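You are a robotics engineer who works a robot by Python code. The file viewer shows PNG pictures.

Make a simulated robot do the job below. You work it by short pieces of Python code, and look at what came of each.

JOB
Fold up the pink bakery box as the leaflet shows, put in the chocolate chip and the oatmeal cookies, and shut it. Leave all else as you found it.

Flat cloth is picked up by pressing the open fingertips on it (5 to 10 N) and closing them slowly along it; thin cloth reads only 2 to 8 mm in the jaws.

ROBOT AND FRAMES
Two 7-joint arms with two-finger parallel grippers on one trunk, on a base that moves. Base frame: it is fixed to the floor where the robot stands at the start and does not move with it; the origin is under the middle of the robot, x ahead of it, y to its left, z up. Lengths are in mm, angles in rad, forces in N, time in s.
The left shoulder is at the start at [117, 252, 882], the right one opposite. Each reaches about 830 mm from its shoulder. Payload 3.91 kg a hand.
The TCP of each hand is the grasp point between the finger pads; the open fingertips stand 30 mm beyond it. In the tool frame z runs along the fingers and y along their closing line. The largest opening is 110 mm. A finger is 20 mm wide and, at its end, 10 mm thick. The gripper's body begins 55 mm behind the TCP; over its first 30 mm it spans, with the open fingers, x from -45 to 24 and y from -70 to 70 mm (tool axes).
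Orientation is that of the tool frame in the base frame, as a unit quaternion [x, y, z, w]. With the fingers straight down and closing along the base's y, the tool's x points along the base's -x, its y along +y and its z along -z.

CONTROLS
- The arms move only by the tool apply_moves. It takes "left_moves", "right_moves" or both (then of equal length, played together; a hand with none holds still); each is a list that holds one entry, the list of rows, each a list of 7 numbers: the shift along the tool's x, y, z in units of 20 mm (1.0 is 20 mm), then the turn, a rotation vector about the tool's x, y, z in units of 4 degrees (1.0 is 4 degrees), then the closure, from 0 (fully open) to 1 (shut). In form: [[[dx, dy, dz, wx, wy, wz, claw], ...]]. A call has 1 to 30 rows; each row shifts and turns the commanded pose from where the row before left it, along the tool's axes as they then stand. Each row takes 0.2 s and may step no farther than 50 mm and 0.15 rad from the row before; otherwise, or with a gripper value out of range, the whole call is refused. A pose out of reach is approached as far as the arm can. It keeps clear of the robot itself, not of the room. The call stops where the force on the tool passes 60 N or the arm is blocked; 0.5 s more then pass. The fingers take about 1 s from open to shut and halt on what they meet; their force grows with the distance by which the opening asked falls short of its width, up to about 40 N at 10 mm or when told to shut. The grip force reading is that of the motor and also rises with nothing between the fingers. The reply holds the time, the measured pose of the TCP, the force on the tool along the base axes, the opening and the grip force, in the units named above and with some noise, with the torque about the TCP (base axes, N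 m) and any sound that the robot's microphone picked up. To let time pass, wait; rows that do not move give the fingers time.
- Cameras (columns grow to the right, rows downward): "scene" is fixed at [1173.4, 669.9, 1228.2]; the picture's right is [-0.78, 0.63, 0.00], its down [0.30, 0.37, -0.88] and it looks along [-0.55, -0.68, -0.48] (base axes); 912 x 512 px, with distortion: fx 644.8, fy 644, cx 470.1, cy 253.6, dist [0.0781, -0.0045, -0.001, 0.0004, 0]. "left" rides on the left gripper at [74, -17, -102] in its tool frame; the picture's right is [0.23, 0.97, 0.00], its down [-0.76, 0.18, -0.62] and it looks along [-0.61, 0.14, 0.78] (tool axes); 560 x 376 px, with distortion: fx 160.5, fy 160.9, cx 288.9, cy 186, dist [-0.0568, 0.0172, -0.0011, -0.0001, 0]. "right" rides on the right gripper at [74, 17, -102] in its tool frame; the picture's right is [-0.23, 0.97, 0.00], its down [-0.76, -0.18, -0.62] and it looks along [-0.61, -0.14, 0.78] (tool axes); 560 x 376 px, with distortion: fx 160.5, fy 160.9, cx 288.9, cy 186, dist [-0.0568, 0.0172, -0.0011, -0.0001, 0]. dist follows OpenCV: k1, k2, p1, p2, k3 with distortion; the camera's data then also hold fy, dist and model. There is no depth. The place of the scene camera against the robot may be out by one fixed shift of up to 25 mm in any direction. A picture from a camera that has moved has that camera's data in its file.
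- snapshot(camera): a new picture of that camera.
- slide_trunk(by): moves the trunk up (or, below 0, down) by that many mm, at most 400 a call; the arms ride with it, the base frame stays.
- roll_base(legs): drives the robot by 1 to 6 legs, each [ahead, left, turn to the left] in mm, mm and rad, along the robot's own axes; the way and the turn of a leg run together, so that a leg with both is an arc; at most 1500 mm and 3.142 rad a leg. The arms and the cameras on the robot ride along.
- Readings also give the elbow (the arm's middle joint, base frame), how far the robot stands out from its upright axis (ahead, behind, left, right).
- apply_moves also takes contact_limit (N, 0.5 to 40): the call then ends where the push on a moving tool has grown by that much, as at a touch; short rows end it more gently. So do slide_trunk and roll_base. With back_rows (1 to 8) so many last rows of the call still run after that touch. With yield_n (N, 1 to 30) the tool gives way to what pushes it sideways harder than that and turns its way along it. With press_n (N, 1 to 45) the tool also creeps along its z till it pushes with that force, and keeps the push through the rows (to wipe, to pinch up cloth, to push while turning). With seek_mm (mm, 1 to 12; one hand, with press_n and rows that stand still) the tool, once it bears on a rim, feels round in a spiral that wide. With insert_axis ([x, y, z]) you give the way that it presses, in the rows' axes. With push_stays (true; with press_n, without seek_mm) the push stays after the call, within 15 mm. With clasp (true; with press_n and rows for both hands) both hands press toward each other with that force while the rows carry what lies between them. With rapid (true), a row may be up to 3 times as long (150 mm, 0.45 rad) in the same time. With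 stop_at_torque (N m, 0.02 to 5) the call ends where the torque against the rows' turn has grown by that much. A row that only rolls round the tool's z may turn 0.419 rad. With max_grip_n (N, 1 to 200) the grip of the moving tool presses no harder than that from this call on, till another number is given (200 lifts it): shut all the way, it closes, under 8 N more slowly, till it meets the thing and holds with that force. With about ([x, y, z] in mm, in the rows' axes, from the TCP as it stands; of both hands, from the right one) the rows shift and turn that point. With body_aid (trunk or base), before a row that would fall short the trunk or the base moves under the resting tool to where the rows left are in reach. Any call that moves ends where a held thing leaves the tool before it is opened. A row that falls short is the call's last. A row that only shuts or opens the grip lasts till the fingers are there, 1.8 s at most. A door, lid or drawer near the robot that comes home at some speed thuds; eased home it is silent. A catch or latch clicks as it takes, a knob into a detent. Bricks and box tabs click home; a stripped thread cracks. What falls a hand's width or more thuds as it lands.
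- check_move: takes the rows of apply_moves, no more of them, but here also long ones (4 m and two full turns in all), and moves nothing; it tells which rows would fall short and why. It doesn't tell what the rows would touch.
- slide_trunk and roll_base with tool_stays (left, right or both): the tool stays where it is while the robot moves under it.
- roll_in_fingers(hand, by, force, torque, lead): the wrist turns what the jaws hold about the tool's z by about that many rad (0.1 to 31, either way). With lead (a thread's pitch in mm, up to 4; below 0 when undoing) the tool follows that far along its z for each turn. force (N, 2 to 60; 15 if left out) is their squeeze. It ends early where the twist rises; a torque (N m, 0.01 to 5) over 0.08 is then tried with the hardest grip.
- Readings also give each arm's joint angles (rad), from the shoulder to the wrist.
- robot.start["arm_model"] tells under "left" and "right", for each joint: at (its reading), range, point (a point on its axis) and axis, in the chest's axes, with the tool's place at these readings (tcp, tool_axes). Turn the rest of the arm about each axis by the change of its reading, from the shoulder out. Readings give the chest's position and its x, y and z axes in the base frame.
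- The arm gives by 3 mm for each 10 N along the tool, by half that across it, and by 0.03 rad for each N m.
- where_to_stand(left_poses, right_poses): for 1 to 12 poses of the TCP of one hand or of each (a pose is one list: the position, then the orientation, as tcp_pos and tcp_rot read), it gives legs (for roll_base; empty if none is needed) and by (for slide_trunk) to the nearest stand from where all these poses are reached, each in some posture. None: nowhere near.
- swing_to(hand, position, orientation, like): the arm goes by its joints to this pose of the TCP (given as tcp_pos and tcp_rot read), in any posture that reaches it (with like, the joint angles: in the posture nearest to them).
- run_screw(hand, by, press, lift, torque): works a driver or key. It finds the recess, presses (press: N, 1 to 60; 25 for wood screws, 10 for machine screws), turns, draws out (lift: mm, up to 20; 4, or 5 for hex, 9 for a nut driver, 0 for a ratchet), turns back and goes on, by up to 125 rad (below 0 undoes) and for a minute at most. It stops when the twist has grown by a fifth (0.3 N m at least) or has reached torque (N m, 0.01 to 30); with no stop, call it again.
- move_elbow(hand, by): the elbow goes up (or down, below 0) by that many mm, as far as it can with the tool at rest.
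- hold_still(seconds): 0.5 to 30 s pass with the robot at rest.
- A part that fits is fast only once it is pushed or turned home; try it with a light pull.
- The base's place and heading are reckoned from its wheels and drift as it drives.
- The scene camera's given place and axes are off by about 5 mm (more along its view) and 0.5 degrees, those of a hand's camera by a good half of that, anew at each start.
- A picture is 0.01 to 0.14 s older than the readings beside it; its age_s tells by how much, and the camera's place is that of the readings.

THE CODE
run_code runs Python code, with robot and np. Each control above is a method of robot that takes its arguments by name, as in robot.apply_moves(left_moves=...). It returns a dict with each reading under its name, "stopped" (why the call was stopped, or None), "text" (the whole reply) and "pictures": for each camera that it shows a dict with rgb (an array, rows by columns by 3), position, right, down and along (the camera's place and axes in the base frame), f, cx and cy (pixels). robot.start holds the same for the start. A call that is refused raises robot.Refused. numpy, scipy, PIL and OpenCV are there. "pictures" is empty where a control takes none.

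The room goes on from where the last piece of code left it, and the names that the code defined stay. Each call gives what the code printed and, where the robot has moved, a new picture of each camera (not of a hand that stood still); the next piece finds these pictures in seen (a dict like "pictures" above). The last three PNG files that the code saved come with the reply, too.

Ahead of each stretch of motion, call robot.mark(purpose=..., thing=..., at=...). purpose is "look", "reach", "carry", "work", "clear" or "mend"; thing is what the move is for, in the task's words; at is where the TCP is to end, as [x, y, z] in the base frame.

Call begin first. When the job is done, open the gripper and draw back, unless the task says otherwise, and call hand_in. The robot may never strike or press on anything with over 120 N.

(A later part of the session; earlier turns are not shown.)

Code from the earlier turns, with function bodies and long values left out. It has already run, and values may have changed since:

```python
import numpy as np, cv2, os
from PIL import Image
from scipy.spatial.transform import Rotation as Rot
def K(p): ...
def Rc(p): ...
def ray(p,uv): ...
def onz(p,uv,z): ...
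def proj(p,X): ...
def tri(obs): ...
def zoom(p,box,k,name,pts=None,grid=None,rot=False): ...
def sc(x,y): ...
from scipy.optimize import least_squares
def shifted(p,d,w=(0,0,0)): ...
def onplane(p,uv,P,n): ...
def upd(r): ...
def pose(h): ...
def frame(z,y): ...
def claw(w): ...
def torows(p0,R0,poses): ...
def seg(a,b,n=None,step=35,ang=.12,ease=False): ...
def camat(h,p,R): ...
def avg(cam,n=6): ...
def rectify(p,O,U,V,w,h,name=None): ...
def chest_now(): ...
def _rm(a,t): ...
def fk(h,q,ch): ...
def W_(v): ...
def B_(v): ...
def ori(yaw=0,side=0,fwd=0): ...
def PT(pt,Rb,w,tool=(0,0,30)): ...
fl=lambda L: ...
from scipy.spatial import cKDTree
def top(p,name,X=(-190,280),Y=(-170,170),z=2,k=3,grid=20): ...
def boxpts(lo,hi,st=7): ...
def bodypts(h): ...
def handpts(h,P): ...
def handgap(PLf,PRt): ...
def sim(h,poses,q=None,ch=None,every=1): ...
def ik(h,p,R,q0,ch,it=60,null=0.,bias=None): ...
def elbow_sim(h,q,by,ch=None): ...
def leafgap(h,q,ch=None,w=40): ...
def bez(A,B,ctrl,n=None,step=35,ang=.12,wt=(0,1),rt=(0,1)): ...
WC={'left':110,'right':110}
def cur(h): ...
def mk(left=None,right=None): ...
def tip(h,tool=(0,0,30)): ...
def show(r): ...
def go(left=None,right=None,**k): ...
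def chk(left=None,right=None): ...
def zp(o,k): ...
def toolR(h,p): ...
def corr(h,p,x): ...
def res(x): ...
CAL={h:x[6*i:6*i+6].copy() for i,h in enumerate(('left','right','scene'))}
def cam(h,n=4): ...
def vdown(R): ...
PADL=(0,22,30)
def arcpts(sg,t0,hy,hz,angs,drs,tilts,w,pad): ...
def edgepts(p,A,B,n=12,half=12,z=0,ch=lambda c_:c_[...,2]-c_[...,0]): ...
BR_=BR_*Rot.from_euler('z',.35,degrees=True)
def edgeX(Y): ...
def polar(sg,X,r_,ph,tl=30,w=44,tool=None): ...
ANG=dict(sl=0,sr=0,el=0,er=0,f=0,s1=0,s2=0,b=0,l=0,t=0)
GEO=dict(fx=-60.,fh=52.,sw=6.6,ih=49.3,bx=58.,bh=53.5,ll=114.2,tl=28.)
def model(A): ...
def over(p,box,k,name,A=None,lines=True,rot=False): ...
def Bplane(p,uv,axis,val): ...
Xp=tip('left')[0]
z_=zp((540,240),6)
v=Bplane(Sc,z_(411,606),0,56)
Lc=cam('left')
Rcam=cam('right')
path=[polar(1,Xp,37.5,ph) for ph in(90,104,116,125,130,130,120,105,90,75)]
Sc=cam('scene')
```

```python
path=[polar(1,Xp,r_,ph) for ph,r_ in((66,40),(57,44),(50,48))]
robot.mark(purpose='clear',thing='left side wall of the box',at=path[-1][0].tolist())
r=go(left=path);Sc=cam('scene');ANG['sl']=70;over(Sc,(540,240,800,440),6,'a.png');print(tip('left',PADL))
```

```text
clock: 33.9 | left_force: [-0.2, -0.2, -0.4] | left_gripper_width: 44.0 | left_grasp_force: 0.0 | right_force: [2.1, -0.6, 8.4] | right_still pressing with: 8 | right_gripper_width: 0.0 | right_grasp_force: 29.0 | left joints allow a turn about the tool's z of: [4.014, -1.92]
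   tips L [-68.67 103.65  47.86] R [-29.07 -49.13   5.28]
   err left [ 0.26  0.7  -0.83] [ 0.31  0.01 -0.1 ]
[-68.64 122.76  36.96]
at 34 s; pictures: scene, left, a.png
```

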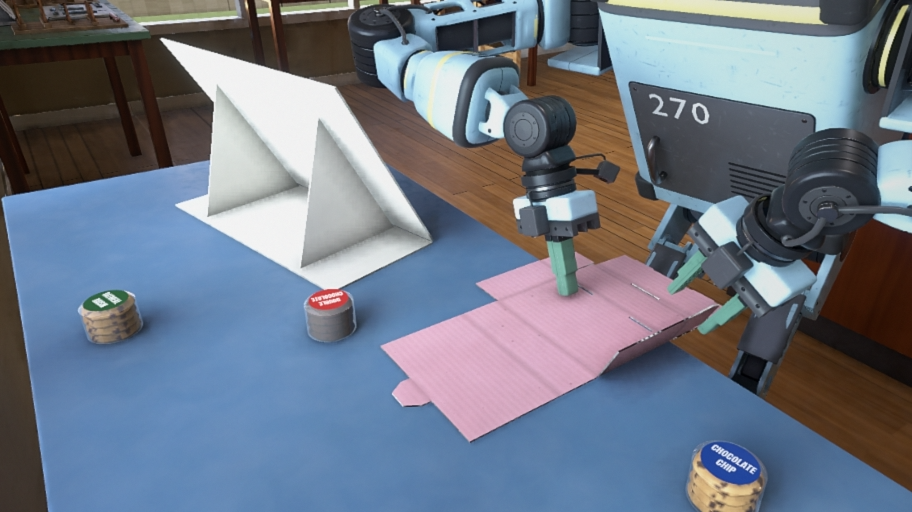

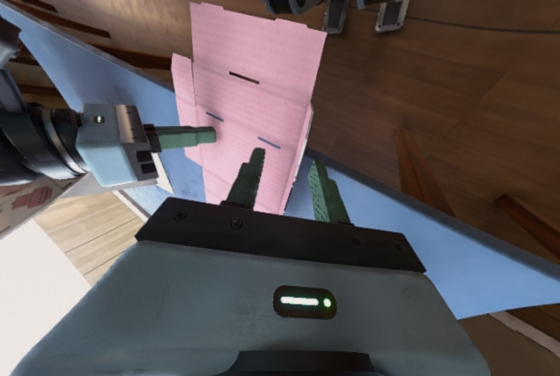

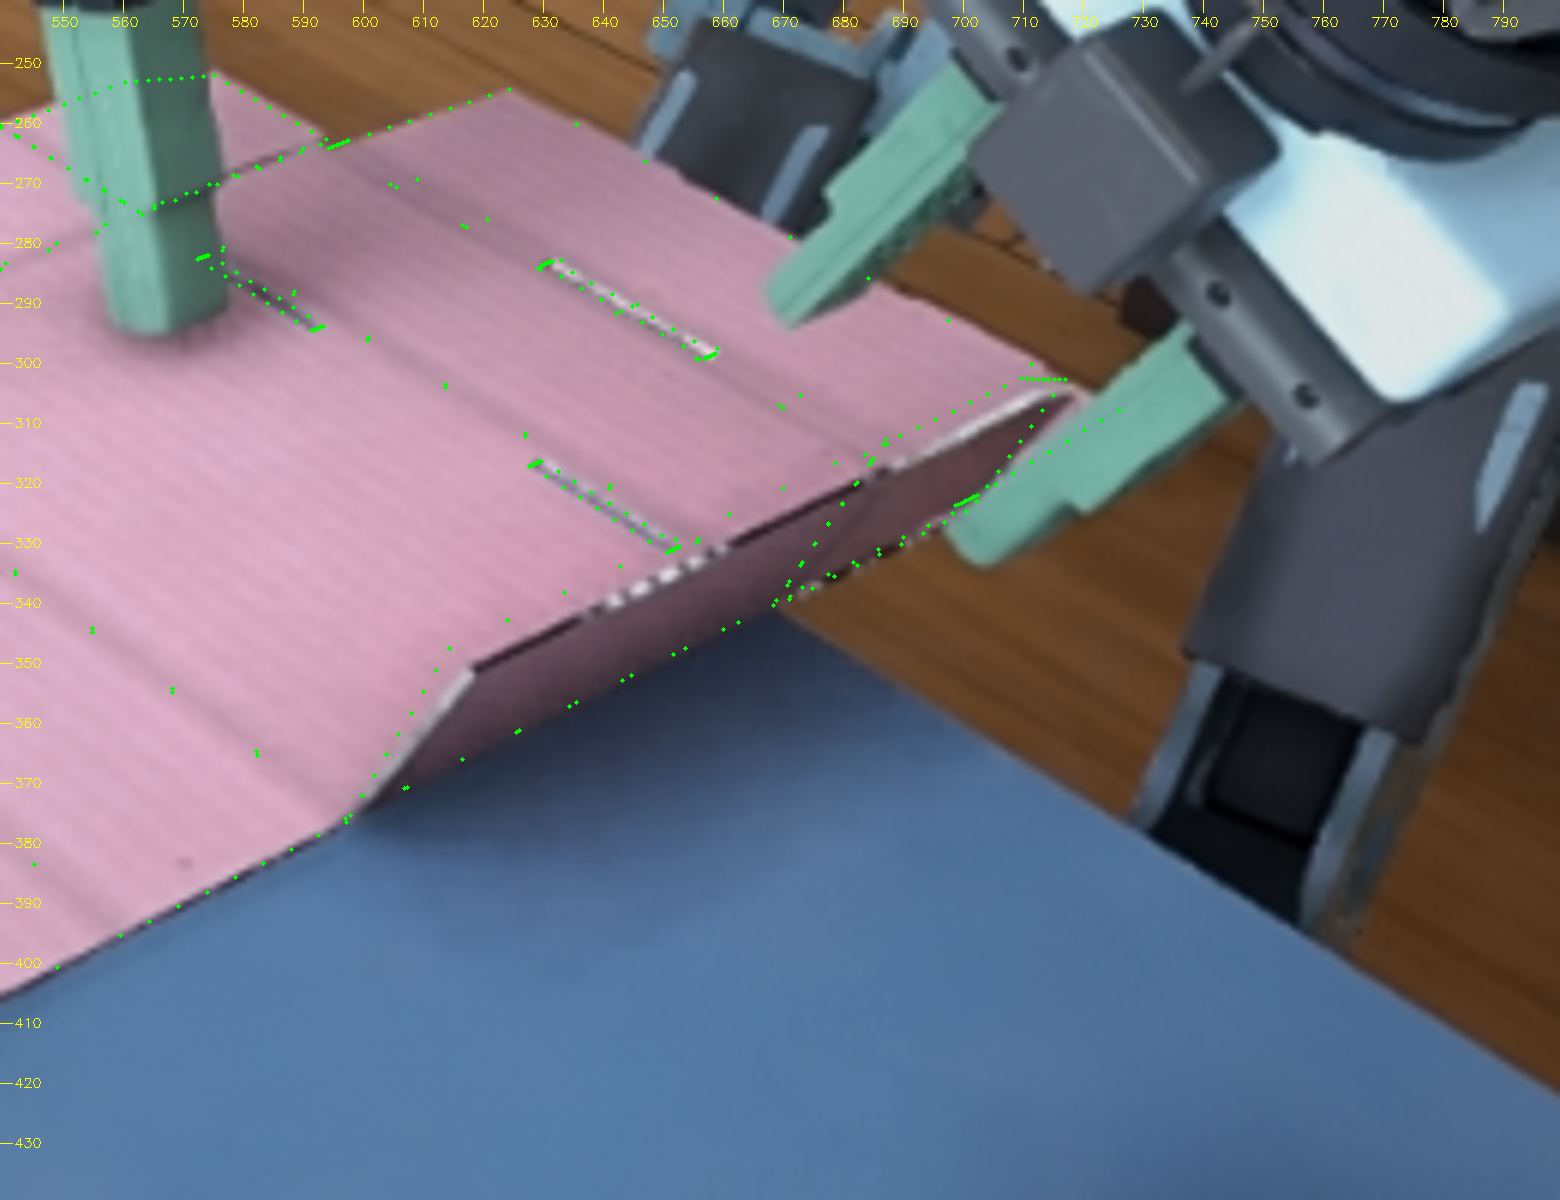

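```python
v=Bplane(Sc,z_(472,670),0,56);print('rest',np.degrees(np.arctan2(v[2]-.75,v[1]-90.5)))
def push(sg,X,th,r_=39,tl=30,w=44):
    "pose whose outer fingertip touches the wall's outer face at wall angle th"
    t=np.radians(th);u=np.array([np.cos(t),np.sin(t)]);no=np.array([np.sin(t),-np.cos(t)])
    heel=10*np.array([np.cos(np.radians(tl)),-np.sin(np.radians(tl))])
    q=np.array([90.5,.75])+r_*u+no*(.75+max(0,-heel@no))
    return PT([X,sg*q[0],q[1]],ori(0,sg*tl),w,(0,sg*w/2,30))
path=[push(1,X,th,r_,tl) for X,th,r_,tl in((-58,55,43,30),(-48,63,40,30),(-47,80,40,31),(-47,98,40,32),(-47,115,40,33),(-47,131,41,34),(-47,144,42,35),(-47,153,43,35),(-47,158,44,35))]
path+=[path[-1]]*3
print(handgap(path[-1],cur('right')))
if chk(left=path):
    robot.mark(purpose='work',thing='left side wall of the box (set the crease)',at=path[-1][0].tolist())
    r=go(left=path);Sc=cam('scene');ANG['sl']=158;over(Sc,(520,240,780,440),6,'a.png')
```

```text
rest 63.76606126287518
33.99401100296801
every row is in reach
clock: 36.3 | left_force: [-0.9, 9.1, 4.2] | left_mean force: [-1.3, 9.65, 5.81] | left_gripper_width: 44.4 | left_grasp_force: 1.6 | right_force: [1.6, -4.4, 8.4] | right_mean force: [1.38, -4.18, 8.76] | right_still pressing with: 8 | right_gripper_width: 0.0 | right_grasp_force: 29.0 | left joints allow a turn about the tool's z of: [4.014, -1.92]
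   tips L [-47.65  33.98  33.58] R [-29.12 -49.66   4.14]
   err left [-0.75  0.79  1.21] [ 0.89 -0.07  0.23]
at 37 s; pictures: scene, left, a.png
```

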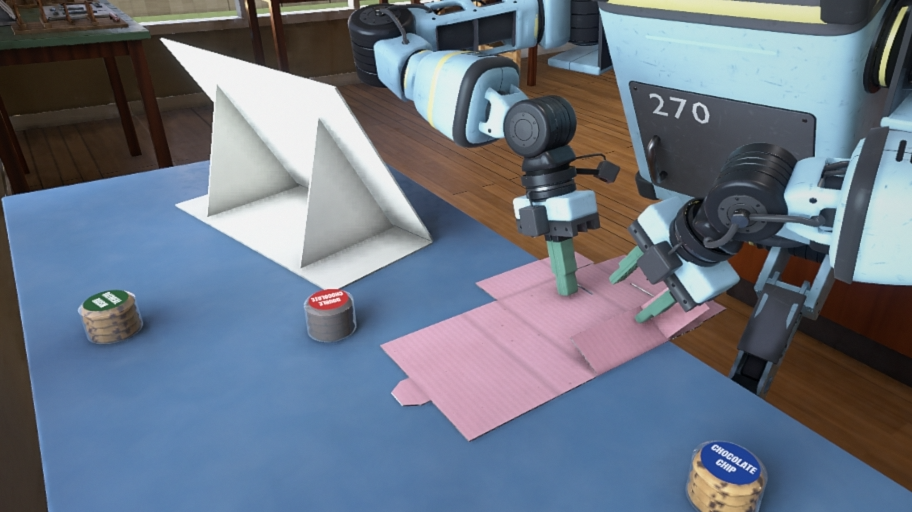

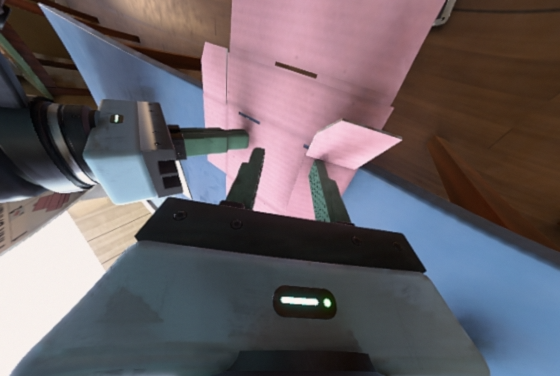

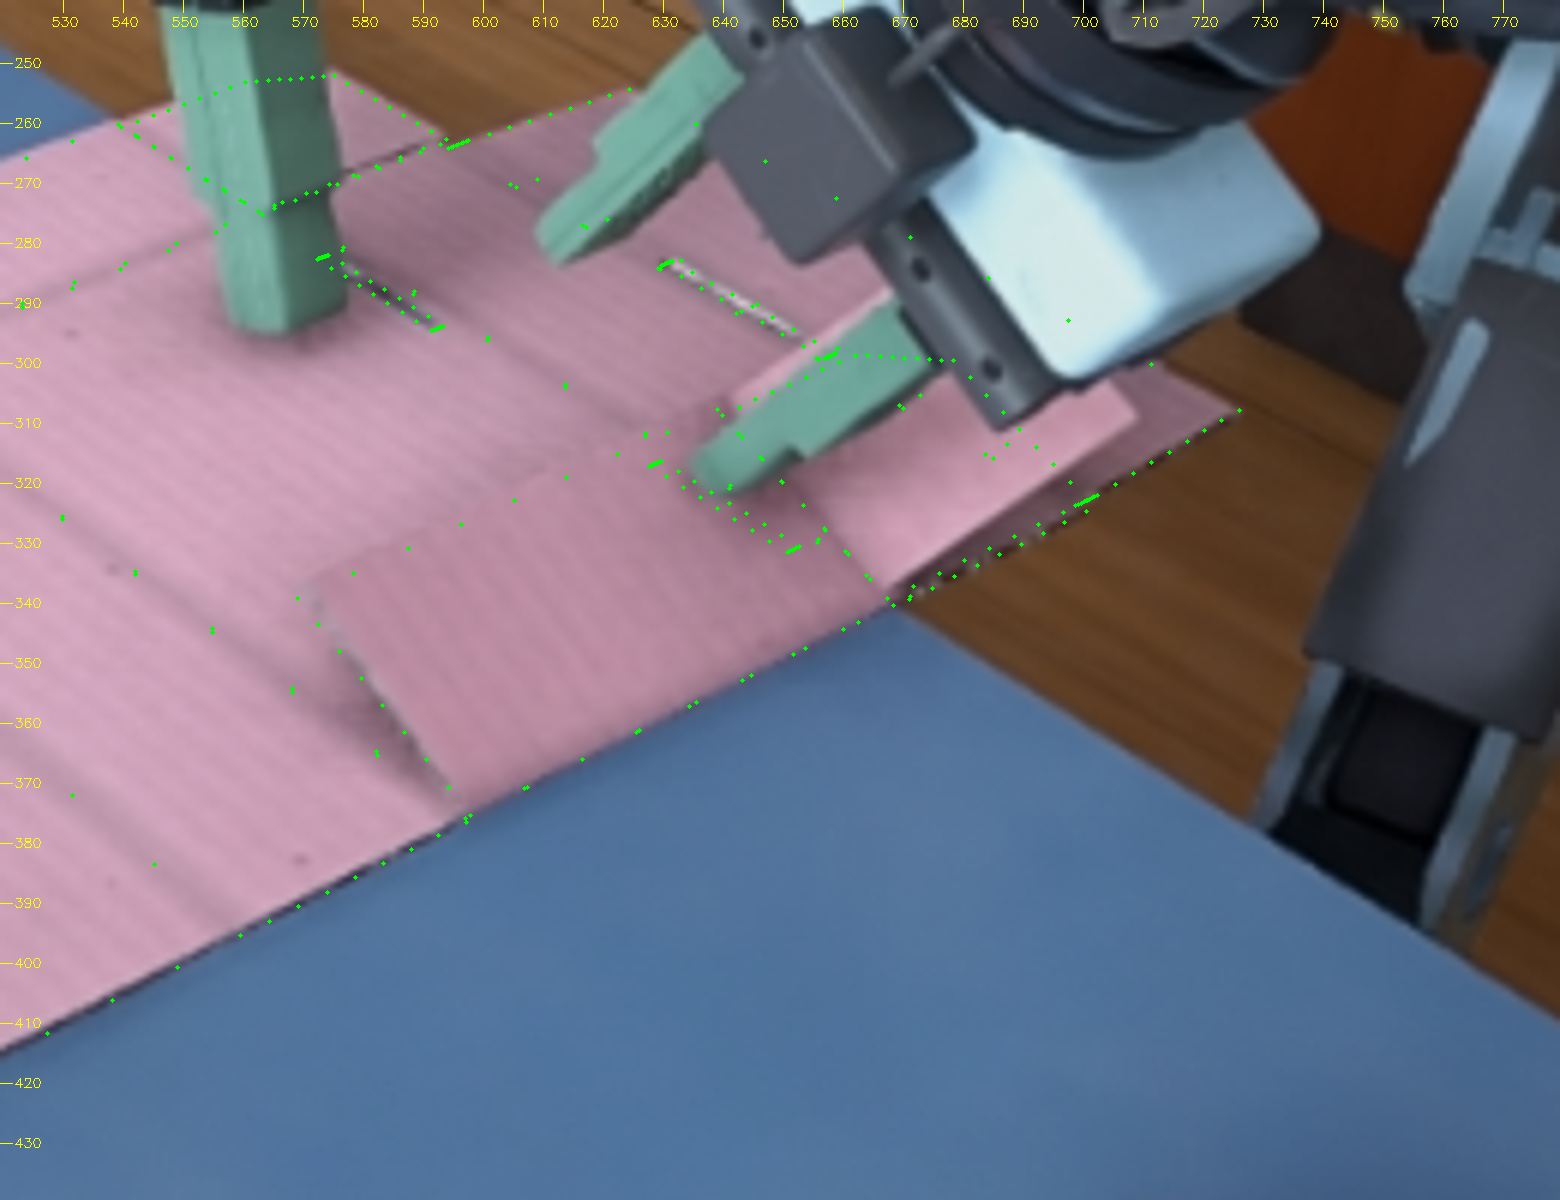

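```python
z2=zp((520,240),6);v=Bplane(Sc,z2(300,578),0,56);print('held',np.degrees(np.arctan2(v[2]-.75,v[1]-90.5)))
path=[push(1,-47,th,r_,tl) for th,r_,tl in((146,43,35),(130,42,34),(112,41,33),(94,42,32),(78,44,31),(64,47,30))]
robot.mark(purpose='clear',thing='left side wall of the box',at=path[-1][0].tolist())
r=go(left=path);Sc=cam('scene');ANG['sl']=90;over(Sc,(540,240,800,440),6,'a.png')
```

```text
held 153.12944222244454
clock: 38.3 | left_force: [0.1, -0.6, 0.1] | left_gripper_width: 43.7 | left_grasp_force: 0.0 | right_force: [-0.2, -2.5, 8.1] | right_still pressing with: 8 | right_gripper_width: 0.0 | right_grasp_force: 28.3 | left joints allow a turn about the tool's z of: [3.84, -2.094]
   tips L [-45.19  90.72  52.23] R [-29.15 -49.4    4.16]
   err left [ 1.86 -1.51 -1.73] [-1.11  0.1  -0.02]
at 38 s; pictures: scene, left, a.png
```

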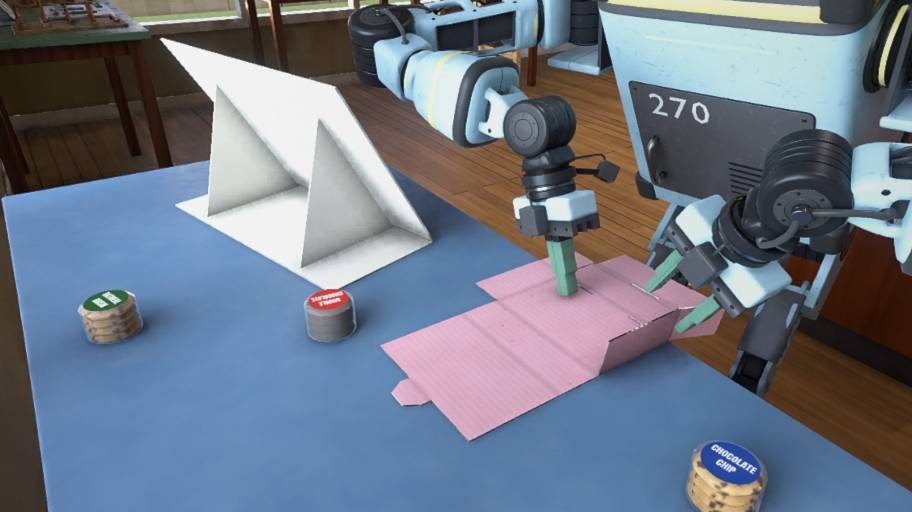

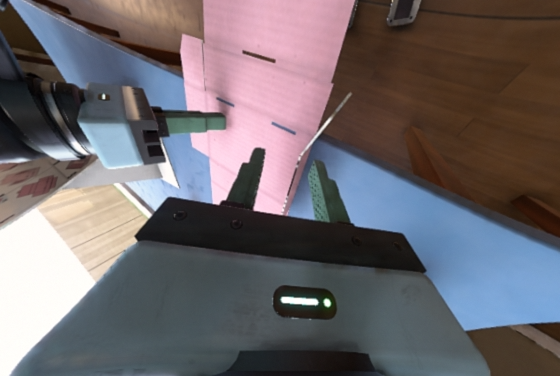

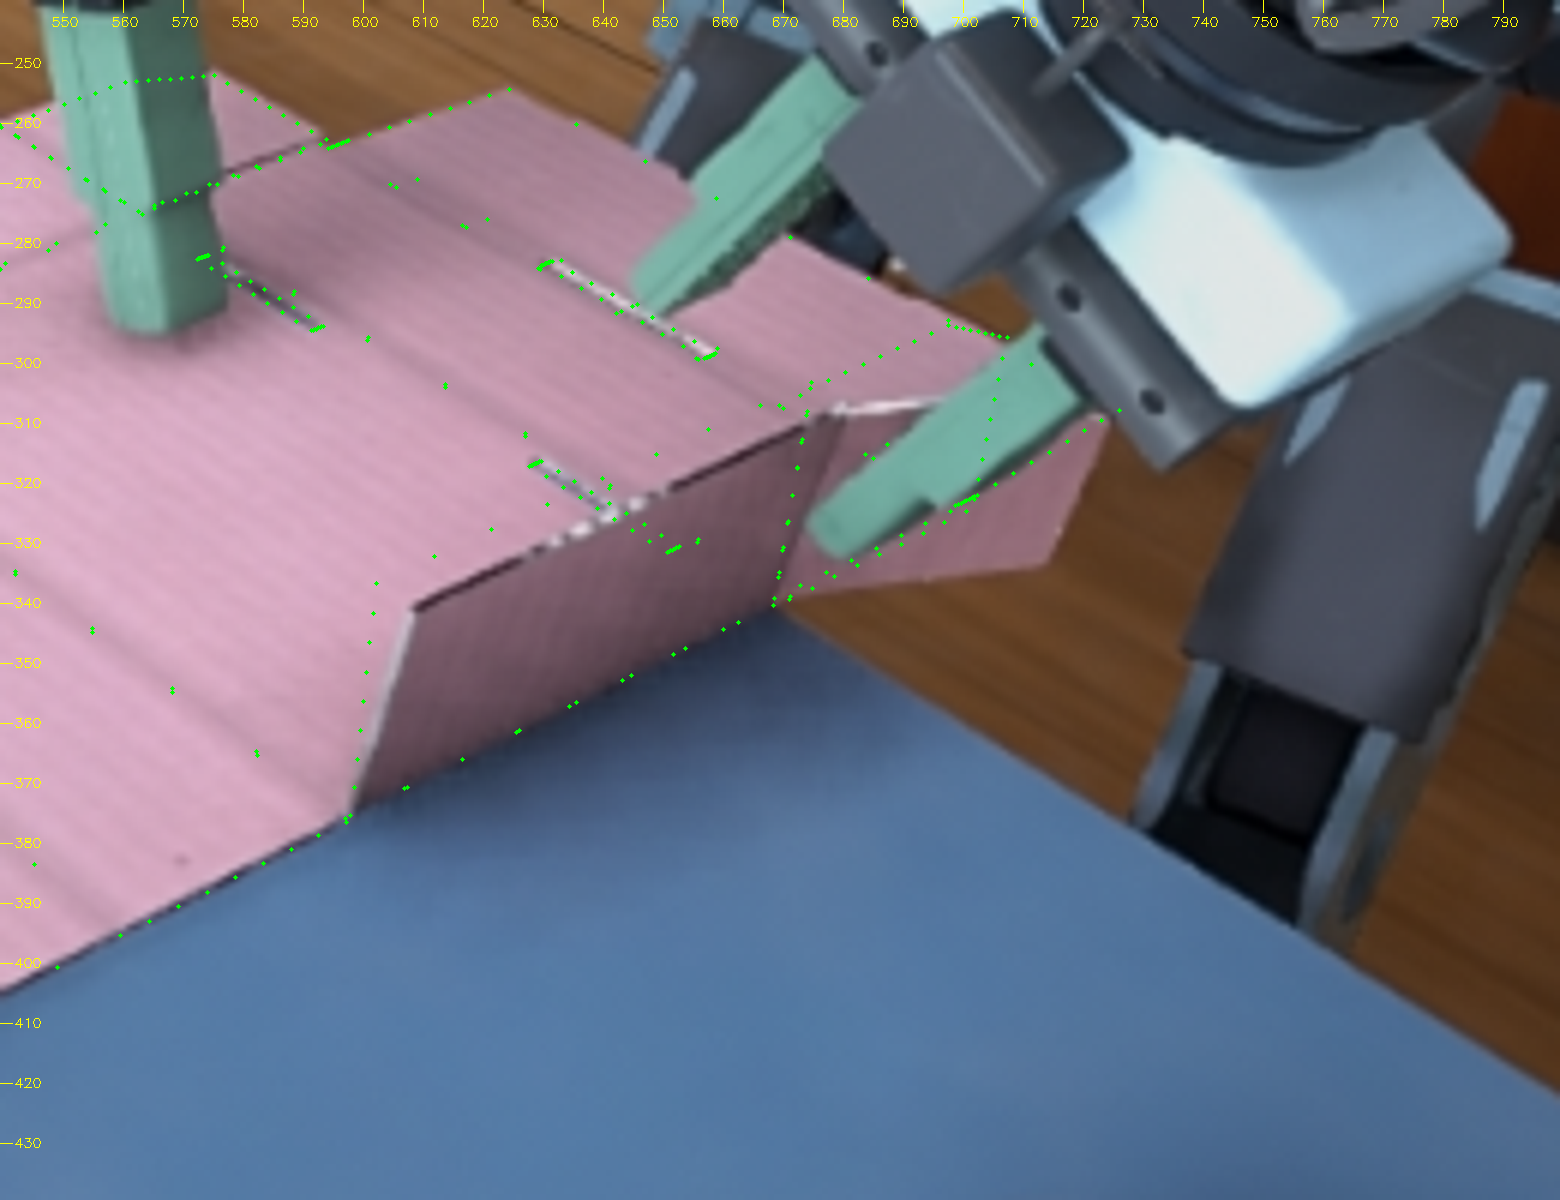

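```python
def fitang(keys,obs,A=None,pose_=False):
    A=dict(A or ANG)
    def rs(x):
        A.update(zip(keys,x));M=model(A);out=[]
        for p,pan,i,uv in obs:
            X=M[pan][i]
            if pose_: X=Rot.from_euler('z',x[-1],degrees=True).apply(X)+[x[-3],x[-2],0]
            out+=list(proj(p,W_(X))[0]-uv)
        return np.array(out)
    f_=least_squares(rs,[A[k] for k in keys]+([0,0,0] if pose_ else []));print(dict(zip(keys+['dx','dy','dyaw'],f_.x.round(1))),f_.fun.round(1));return f_.x
fitang(['sl','el'],[(Sc,'sl',2,z_(413,608)),(Sc,'el',4,z_(1046,563)),(Sc,'el',3,z_(1108,418))])
Lc=cam('left');Rcam=cam('right');ANG.update(sl=80,el=-25)
over(Lc,(260,70,380,220),8,'a.png');zoom(Rcam,(350,0,520,140),8,'b.png',grid=10)
pp=corr('left',seen['left'],CAL['left'])
ANG2=dict(ANG,sl=153)
fitang(['el'],[(Sc,'el',4,z2(1138,416))],ANG2)
```

```text
{'sl': np.float64(80.6), 'el': np.float64(-19.4)} [-0.4  0.3 -0.4  0.4 -0.3  0.1]
{'el': np.float64(-48.6)} [ 0.5 -0.5]
at 38 s; pictures: a.png, b.png
```

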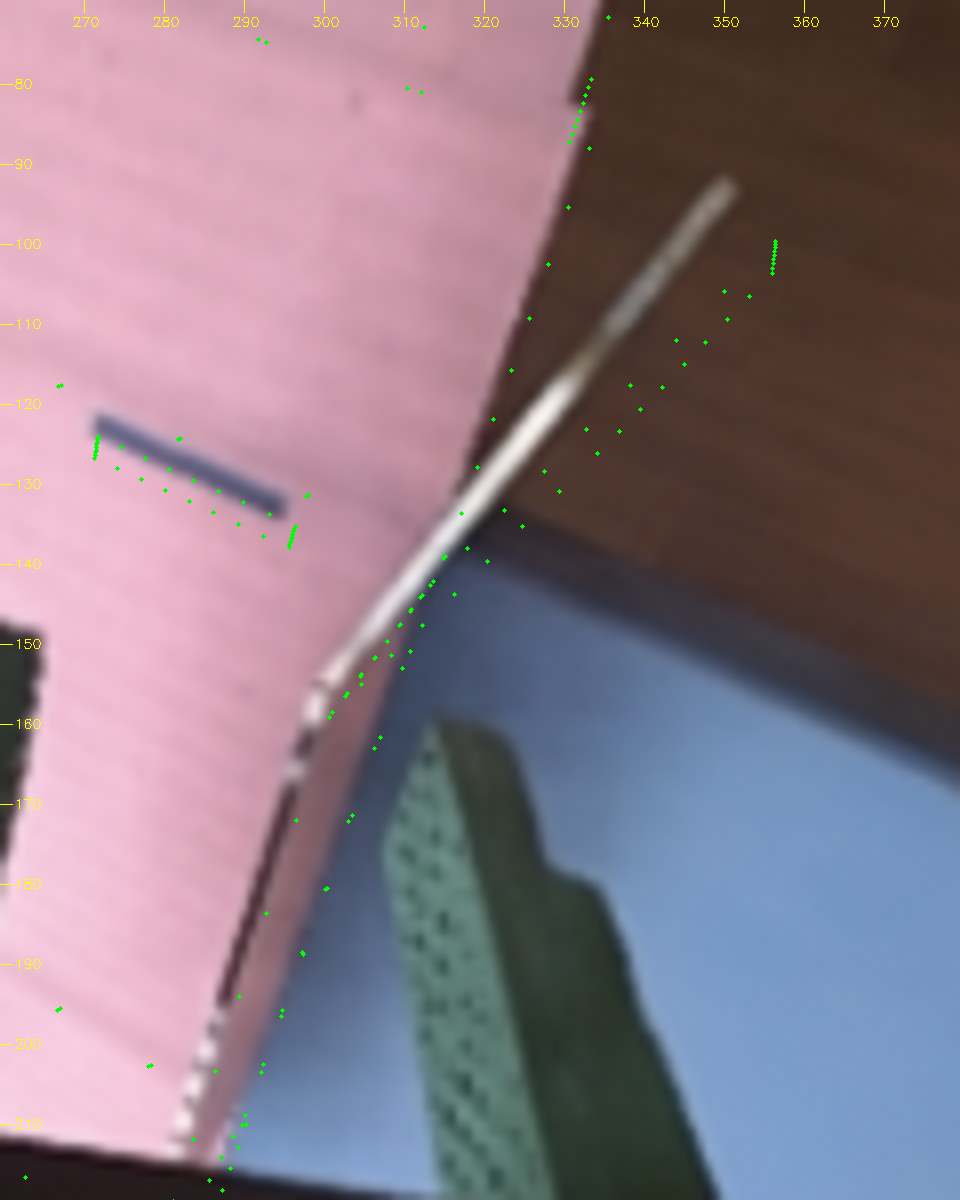

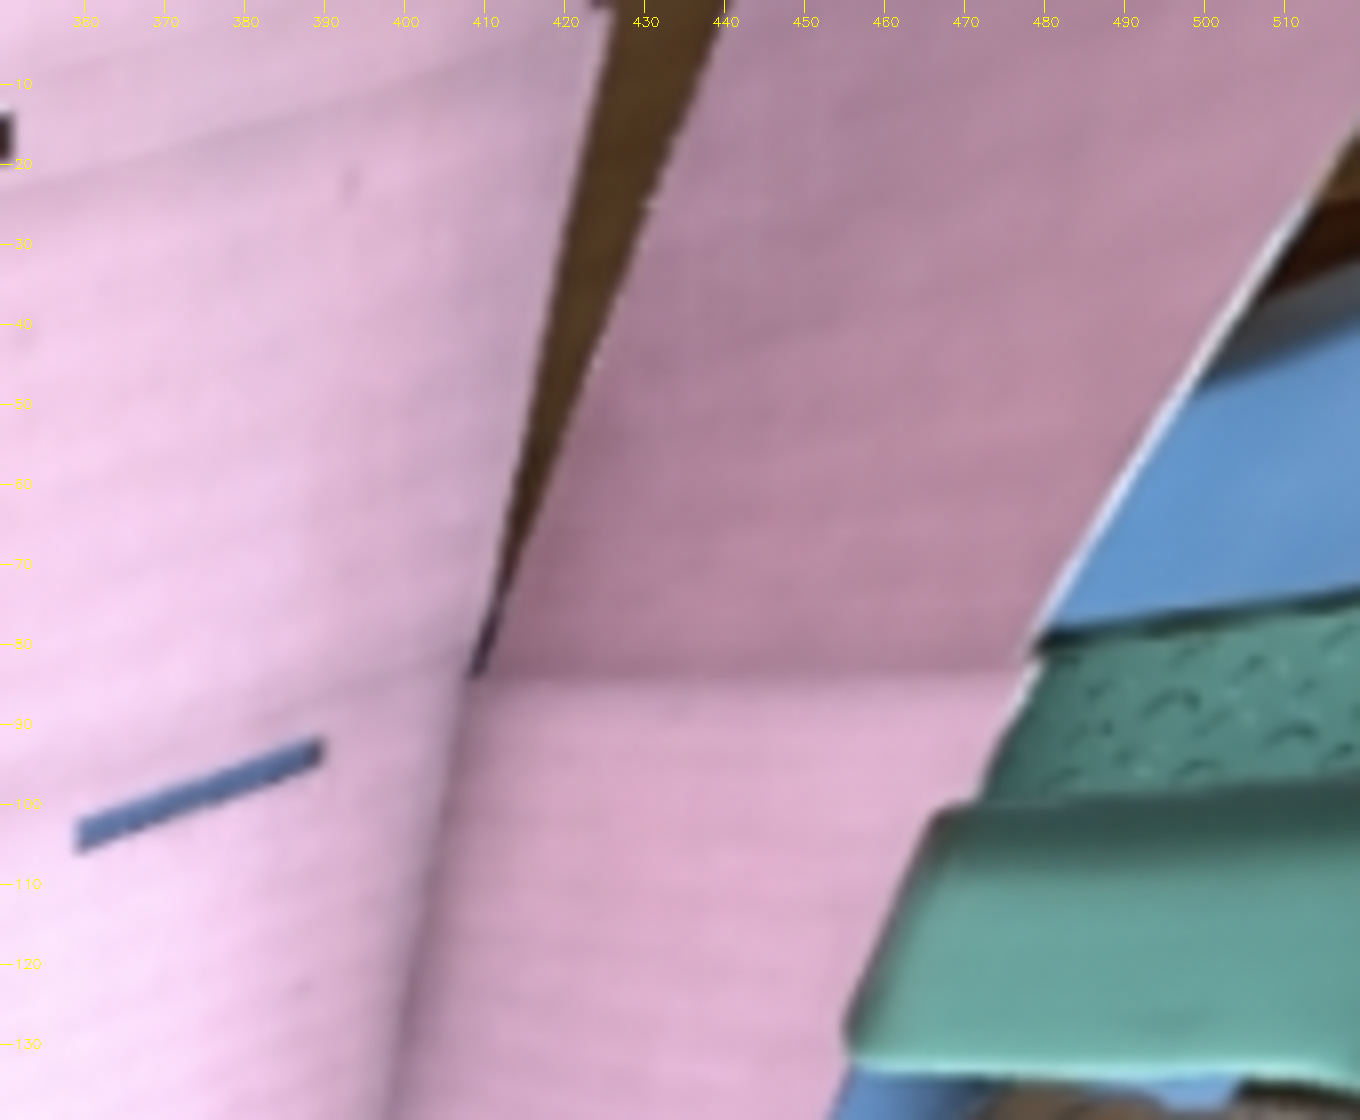

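```python
ANG.update(sl=80.6,el=-19.4)
def boxcloud(A=None,skip=()):
    out=[]
    for k,Pn in model(A or ANG).items():
        if k in skip or 'slot' in k: continue
        for i in range(1,len(Pn)-1):
            n_=int(max(np.linalg.norm(Pn[i]-Pn[0]),np.linalg.norm(Pn[i+1]-Pn[0]))/3)+2
            u,v=np.meshgrid(np.linspace(0,1,n_),np.linspace(0,1,n_));m=(u+v<=1.0001)
            out.append(Pn[0]+u[m][:,None]*(Pn[i]-Pn[0])+v[m][:,None]*(Pn[i+1]-Pn[0]))
    return cKDTree(W_(np.vstack(out)))
def boxgap(h,path,A=None,skip=()):
    T=boxcloud(A,skip);return [int(T.query(handpts(h,p))[0].min()) for p in path]
from scipy.interpolate import PchipInterpolator
def spl(keys,ns):
    "smooth path through key poses, ns rows between them"
    t=np.r_[0,np.cumsum(ns)];R0=keys[len(keys)//2][1]
    f_=PchipInterpolator(t,[np.r_[k[0],(R0.inv()*k[1]).as_rotvec(),k[2]] for k in keys])
    return [(v[:3],R0*Rot.from_rotvec(v[3:6]),float(v[6])) for v in f_(np.arange(1,t[-1]+1))]
HL=PT([-5,54,5],ori(0,24),0,(0,10,30))
pL=spl([cur('left'),PT([-42,92,72],ori(0,28),36),PT([-15,56,62],ori(0,25),8),PT([-5,55,14],ori(0,24),0,(0,10,30))],[2,3,3])
CR=(0,-22,19);Xr=edgeX(-140)-15.5
Ra=PT([Xr,-156,22],ori(0,-30),44,CR);Rb_=PT([Xr,-143.5,-1],ori(0,-30),44,CR)
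pR=spl([cur('right'),PT([-32,-58,26],ori(0,-21),5),Ra],[2,6])
print(boxgap('left',pL),boxgap('right',pR),min(handgap(a_,b_) for a_,b_ in zip(pL,pR)))
sim('right',pR+[Rb_,push(-1,Xr,45),push(-1,Xr,90),push(-1,-47,155,44,35)],every=1);print(handgap(HL,push(-1,-47,156,44,35)))
if chk(right=pR+seg(Ra,Rb_,n=3)) and chk(pL,pR):
    robot.mark(purpose='reach',thing='right side wall of the box',at=Rb_[0].tolist())
    r=go(pL,pR)
    robot.mark(purpose='work',thing='pink bakery box (hold the base down)',at=HL[0].tolist())
    r=go(left=seg(cur('left'),HL,n=2)+[HL]*3,press_n=10,insert_axis=vdown(HL[1]),push_stays=True)
    over(cam('right'),(150,40,450,230),5,'a.png')
```

```text
[11, 15, 10, 16, 29, 27, 25, 12] [13, 20, 19, 18, 17, 14, 11, 15] 79.19868008097086
  right 0 [ 2.03  0.59 -1.75  2.21 -1.87  1.09 -1.27] 0.0 elbow [ 622. -197. 1053.] leaf [110.  81. 141.]
  right 1 [ 2.04  0.61 -1.74  2.24 -1.86  1.09 -1.28] 0.0 elbow [ 619. -204. 1056.] leaf [116.  87. 139.]
  right 2 [ 2.03  0.64 -1.75  2.27 -1.87  1.07 -1.28] 0.0 elbow [ 614. -214. 1055.] leaf [120.  91. 135.]
  right 3 [ 2.02  0.69 -1.75  2.3  -1.89  1.06 -1.28] 0.0 elbow [ 608. -226. 1054.] leaf [127.  96. 131.]
  right 4 [ 2.01  0.74 -1.76  2.35 -1.92  1.04 -1.29] 0.0 elbow [ 598. -242. 1052.] leaf [136. 104. 126.]
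  right 5 [ 2.    0.81 -1.77  2.4  -1.95  1.01 -1.29] 0.0 elbow [ 586. -260. 1049.] leaf [148. 113. 121.]
  right 6 [ 1.98  0.89 -1.78  2.46 -1.99  0.97 -1.31] 0.0 elbow [ 569. -282. 1046.] leaf [164. 123. 117.]
  right 7 [ 1.95  0.98 -1.8   2.51 -2.02  0.92 -1.35] 1.3 elbow [ 547. -305. 1044.] leaf [185. 134. 114.]
  right 8 [ 1.9   0.92 -1.82  2.47 -2.12  0.91 -1.3 ] 0.0 elbow [ 557. -291. 1028.] leaf [167. 121. 112.]
  right 9 [ 1.98  0.86 -1.75  2.49 -2.01  0.97 -1.24] 0.0 elbow [ 575. -274. 1046.] leaf [158. 131. 135.]
  right 10 [ 2.    0.75 -1.71  2.46 -1.98  1.01 -1.18] 0.0 elbow [ 596. -245. 1050.] leaf [138. 118. 155.]
  right 11 [ 1.93  0.69 -1.71  2.31 -2.04  0.89 -1.23] 0.0 elbow [ 604. -227. 1030.] leaf [119.  92. 146.]
36.315789541827264
every row is in reach
every row is in reach
clock: 40.5 | left_force: [-0.7, -0.5, 0.0] | left_gripper_width: 0.0 | left_grasp_force: 30.5 | right_force: [0.1, 1.1, 0.4] | right_gripper_width: 44.0 | right_grasp_force: 0.0 | left joints allow a turn about the tool's z of: [4.014, -1.92] | right joints allow a turn about the tool's z of: [4.538, -2.094]
   tips L [-6.18 46.11 17.44] R [ -74.36 -131.4    21.17]
   err left [-1.33  0.31 -0.66] [-0.14 -0.31  0.02]
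   err right [ 0.11 -0.02 -2.34] [0.14 0.45 0.02]
clock: 41.7 | left_force: [-1.9, 1.3, 11.3] | left_mean force: [-2.5, 1.89, 11.76] | left_still pressing with: 10 | left_gripper_width: 0.0 | left_grasp_force: 31.5 | right_force: [-0.2, 0.1, 0.1] | right_mean force: [-0.04, -0.05, 0.16] | right_gripper_width: 44.0 | right_grasp_force: 0.1 | left joints allow a turn about the tool's z of: [4.014, -1.92]
   tips L [-3.76 44.61  5.49] R [ -74.85 -131.55   21.27]
   err left [ 1.21 -0.29 -3.56] [ 0.08 -0.08 -0.03]
at 42 s; pictures: scene, right, left, a.png
```

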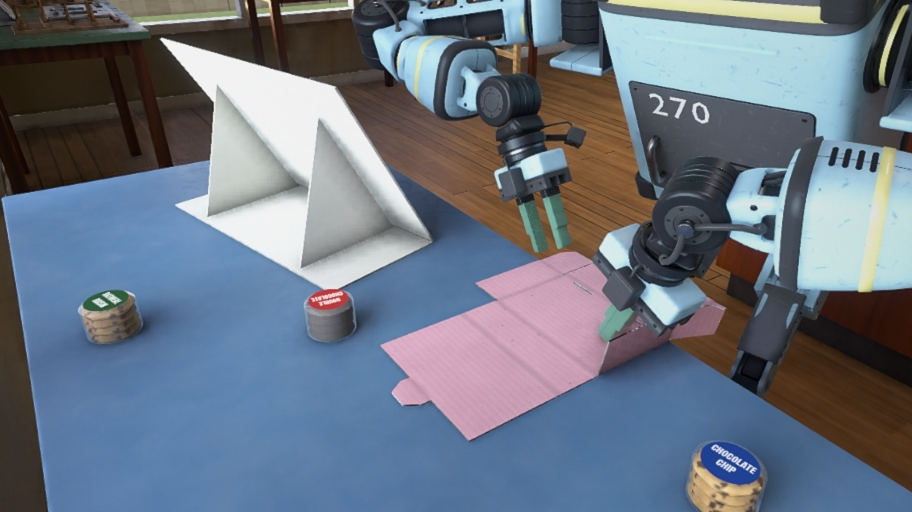

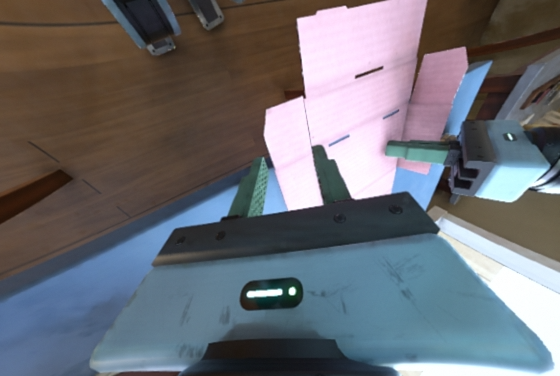

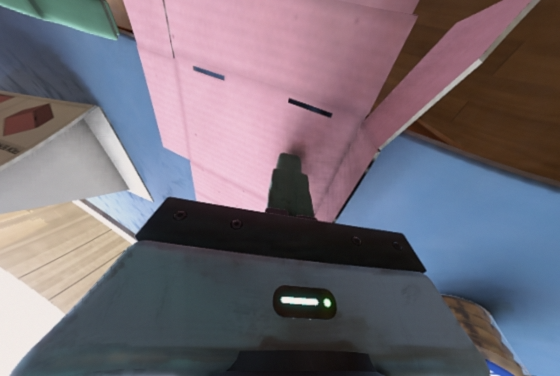

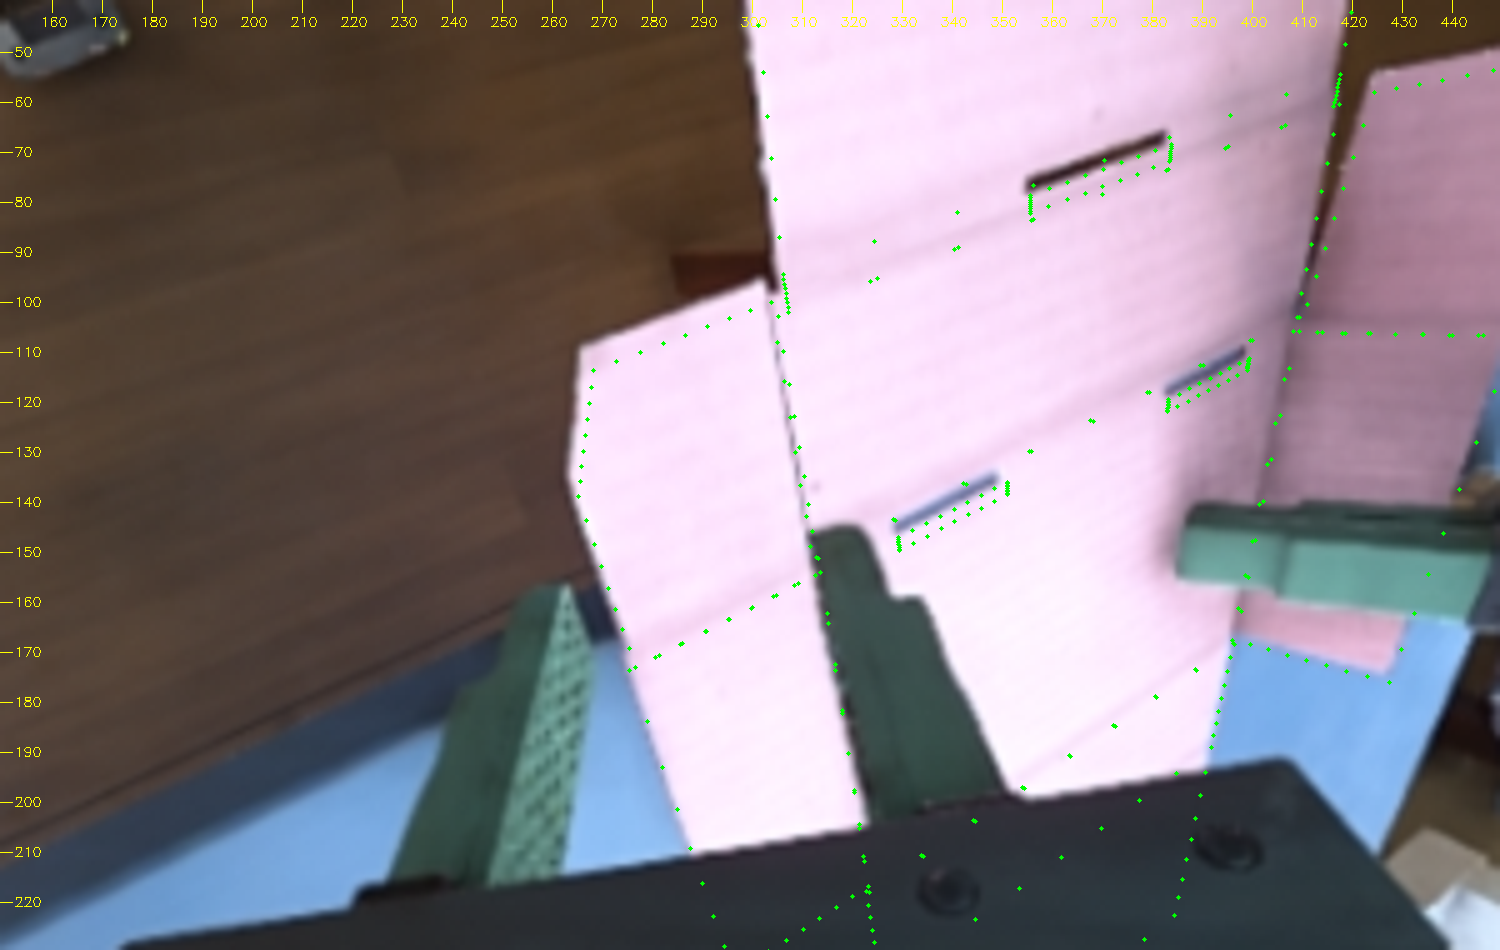

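```python
BO=W_([-1.0,-.5,0]);Xr=-75.5
Rb_=PT([Xr,-142.5,-1],ori(0,-30),44,CR)
path=seg(cur('right'),Rb_,n=3)+[polar(-1,Xr+dx,r_,ph,tool=CR) for ph,r_,dx in[(3,49.6,0),(12,49,0),(22,48.7,0),(33,48.4,2),(45,48.2,5),(58,48,7)]]
path+=[push(-1,X,th,r_,tl) for X,th,r_,tl in((-68,74,38,30),(-67,92,38.5,31),(-66,110,39,32),(-65,127,40,33),(-64,141,41,34),(-64,151,41.5,35),(-64,158,42,35))]
path+=[path[-1]]*2
if chk(right=path):
    robot.mark(purpose='work',thing='right side wall of the box (fold up)',at=path[-1][0].tolist())
    r=go(right=path);ANG['sr']=155;Lc=cam('left');over(Lc,(100,0,340,220),6,'a.png')
```

```text
every row is in reach
clock: 45.4 | left_force: [0.3, 3.9, 10.3] | left_mean force: [0.47, 4.01, 10.41] | left_still pressing with: 10 | left_gripper_width: 0.0 | left_grasp_force: 30.8 | right_force: [-3.1, -13.7, 19.4] | right_mean force: [-1.4, -14.34, 18.4] | right_gripper_width: 44.4 | right_grasp_force: 0.7 | right joints allow a turn about the tool's z of: [5.061, -2.967]
   tips L [-3.08 46.12  4.89] R [-64.49 -39.27  38.24]
   err right [-0.39 -4.16  6.66] [-1.03  0.06  0.23]
at 45 s; pictures: scene, right, a.png
```

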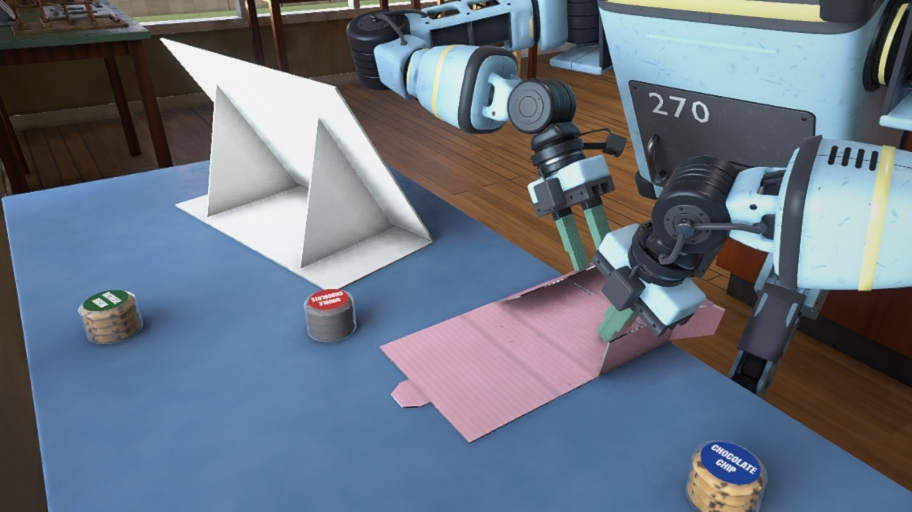

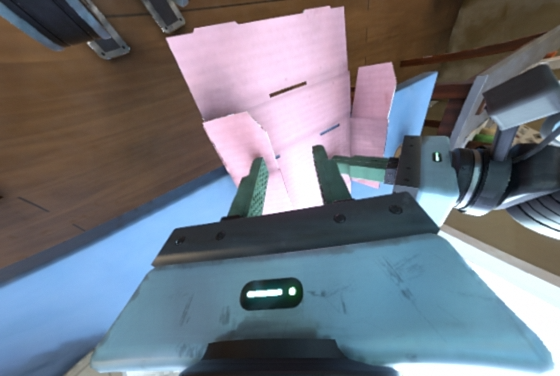

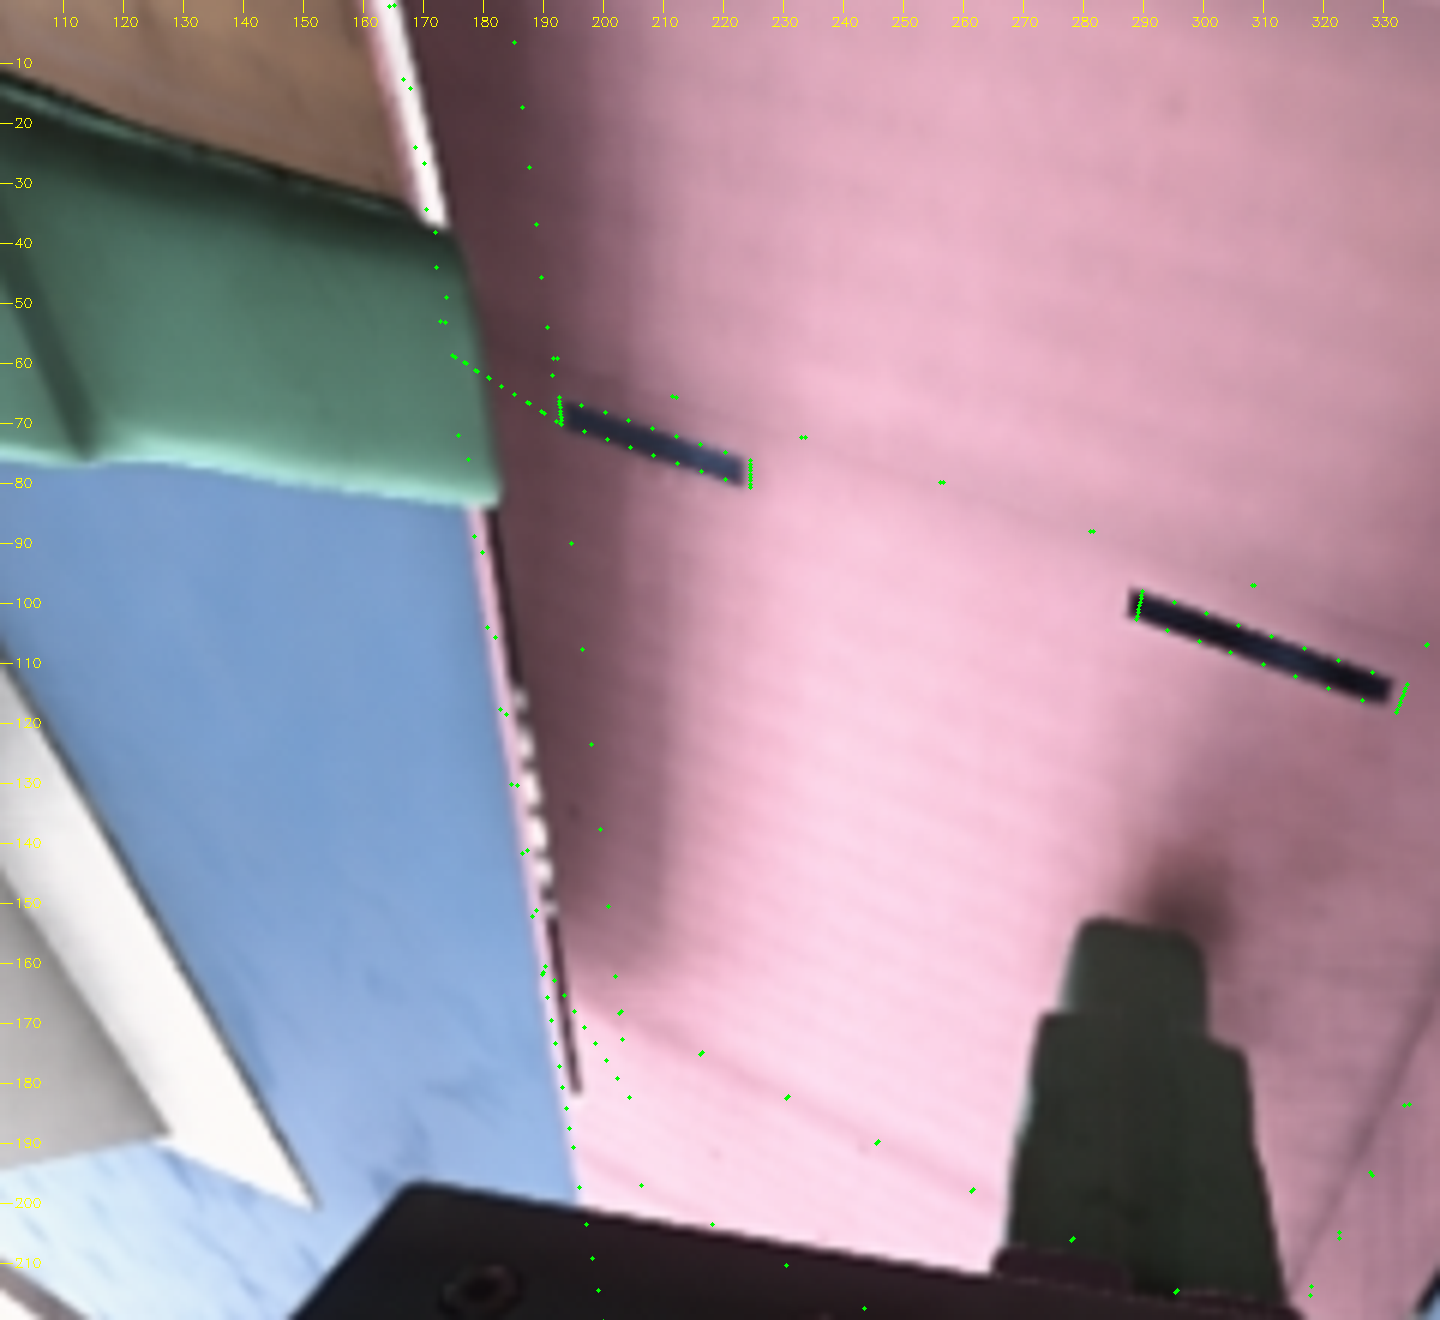

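```python
fitang(['sr'],[(Lc,'sr',2,zp((100,0),6)(576,1092))])
CMD={}
def mk(left=None,right=None):
    kw={};n=max(len(x) for x in(left,right) if x)
    for h,L in(('left',left),('right',right)):
        if L: kw[h+'_moves']=[torows(*(CMD[h][:2] if CMD.get(h) else pose(h)),list(L)+[L[-1]]*(n-len(L)))]
    return kw
def go(left=None,right=None,**k):
    r=upd(robot.apply_moves(**mk(left,right),**k));show(r)
    for h,L in(('left',left),('right',right)):
        if L:
            WC[h]=L[-1][2];CMD[h]=None if(r['stopped'] or 'press_n' in k or 'yield_n' in k) else L[-1]
            print('   err',h,BR_.inv().apply(pose(h)[0]-L[-1][0]),np.degrees(BR_.inv().apply((pose(h)[1]*L[-1][1].inv()).as_rotvec())))
    return r
def cur(h): return CMD.get(h) or (*pose(h),WC[h])
CMD['right']=path[-1]
path=[push(-1,X,th,r_,35) for X,th,r_ in((-63,140,42),(-57,131,42),(-48,131,42.5),(-44,140,43),(-44,151,43),(-44,160,43))]
path+=[path[-1]]*2
r=go(right=path);Lc=cam('left');over(Lc,(100,0,340,220),6,'a.png')
```

```text
{'sr': np.float64(144.7)} [0.4 2.4]
clock: 47.2 | left_force: [0.5, 2.4, 9.9] | left_mean force: [0.49, 3.04, 10.49] | left_still pressing with: 10 | left_gripper_width: 0.0 | left_grasp_force: 30.6 | right_force: [-2.8, -6.1, 9.5] | right_mean force: [-2.4, -6.97, 10.21] | right_gripper_width: 44.3 | right_grasp_force: 0.6 | right joints allow a turn about the tool's z of: [5.061, -2.967]
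   tips L [-2.98 46.06  4.87] R [-44.15 -35.31  34.24]
   err right [-0.14 -1.81  3.23] [-0.67  0.04 -0.02]
at 47 s; pictures: scene, right, a.png
```

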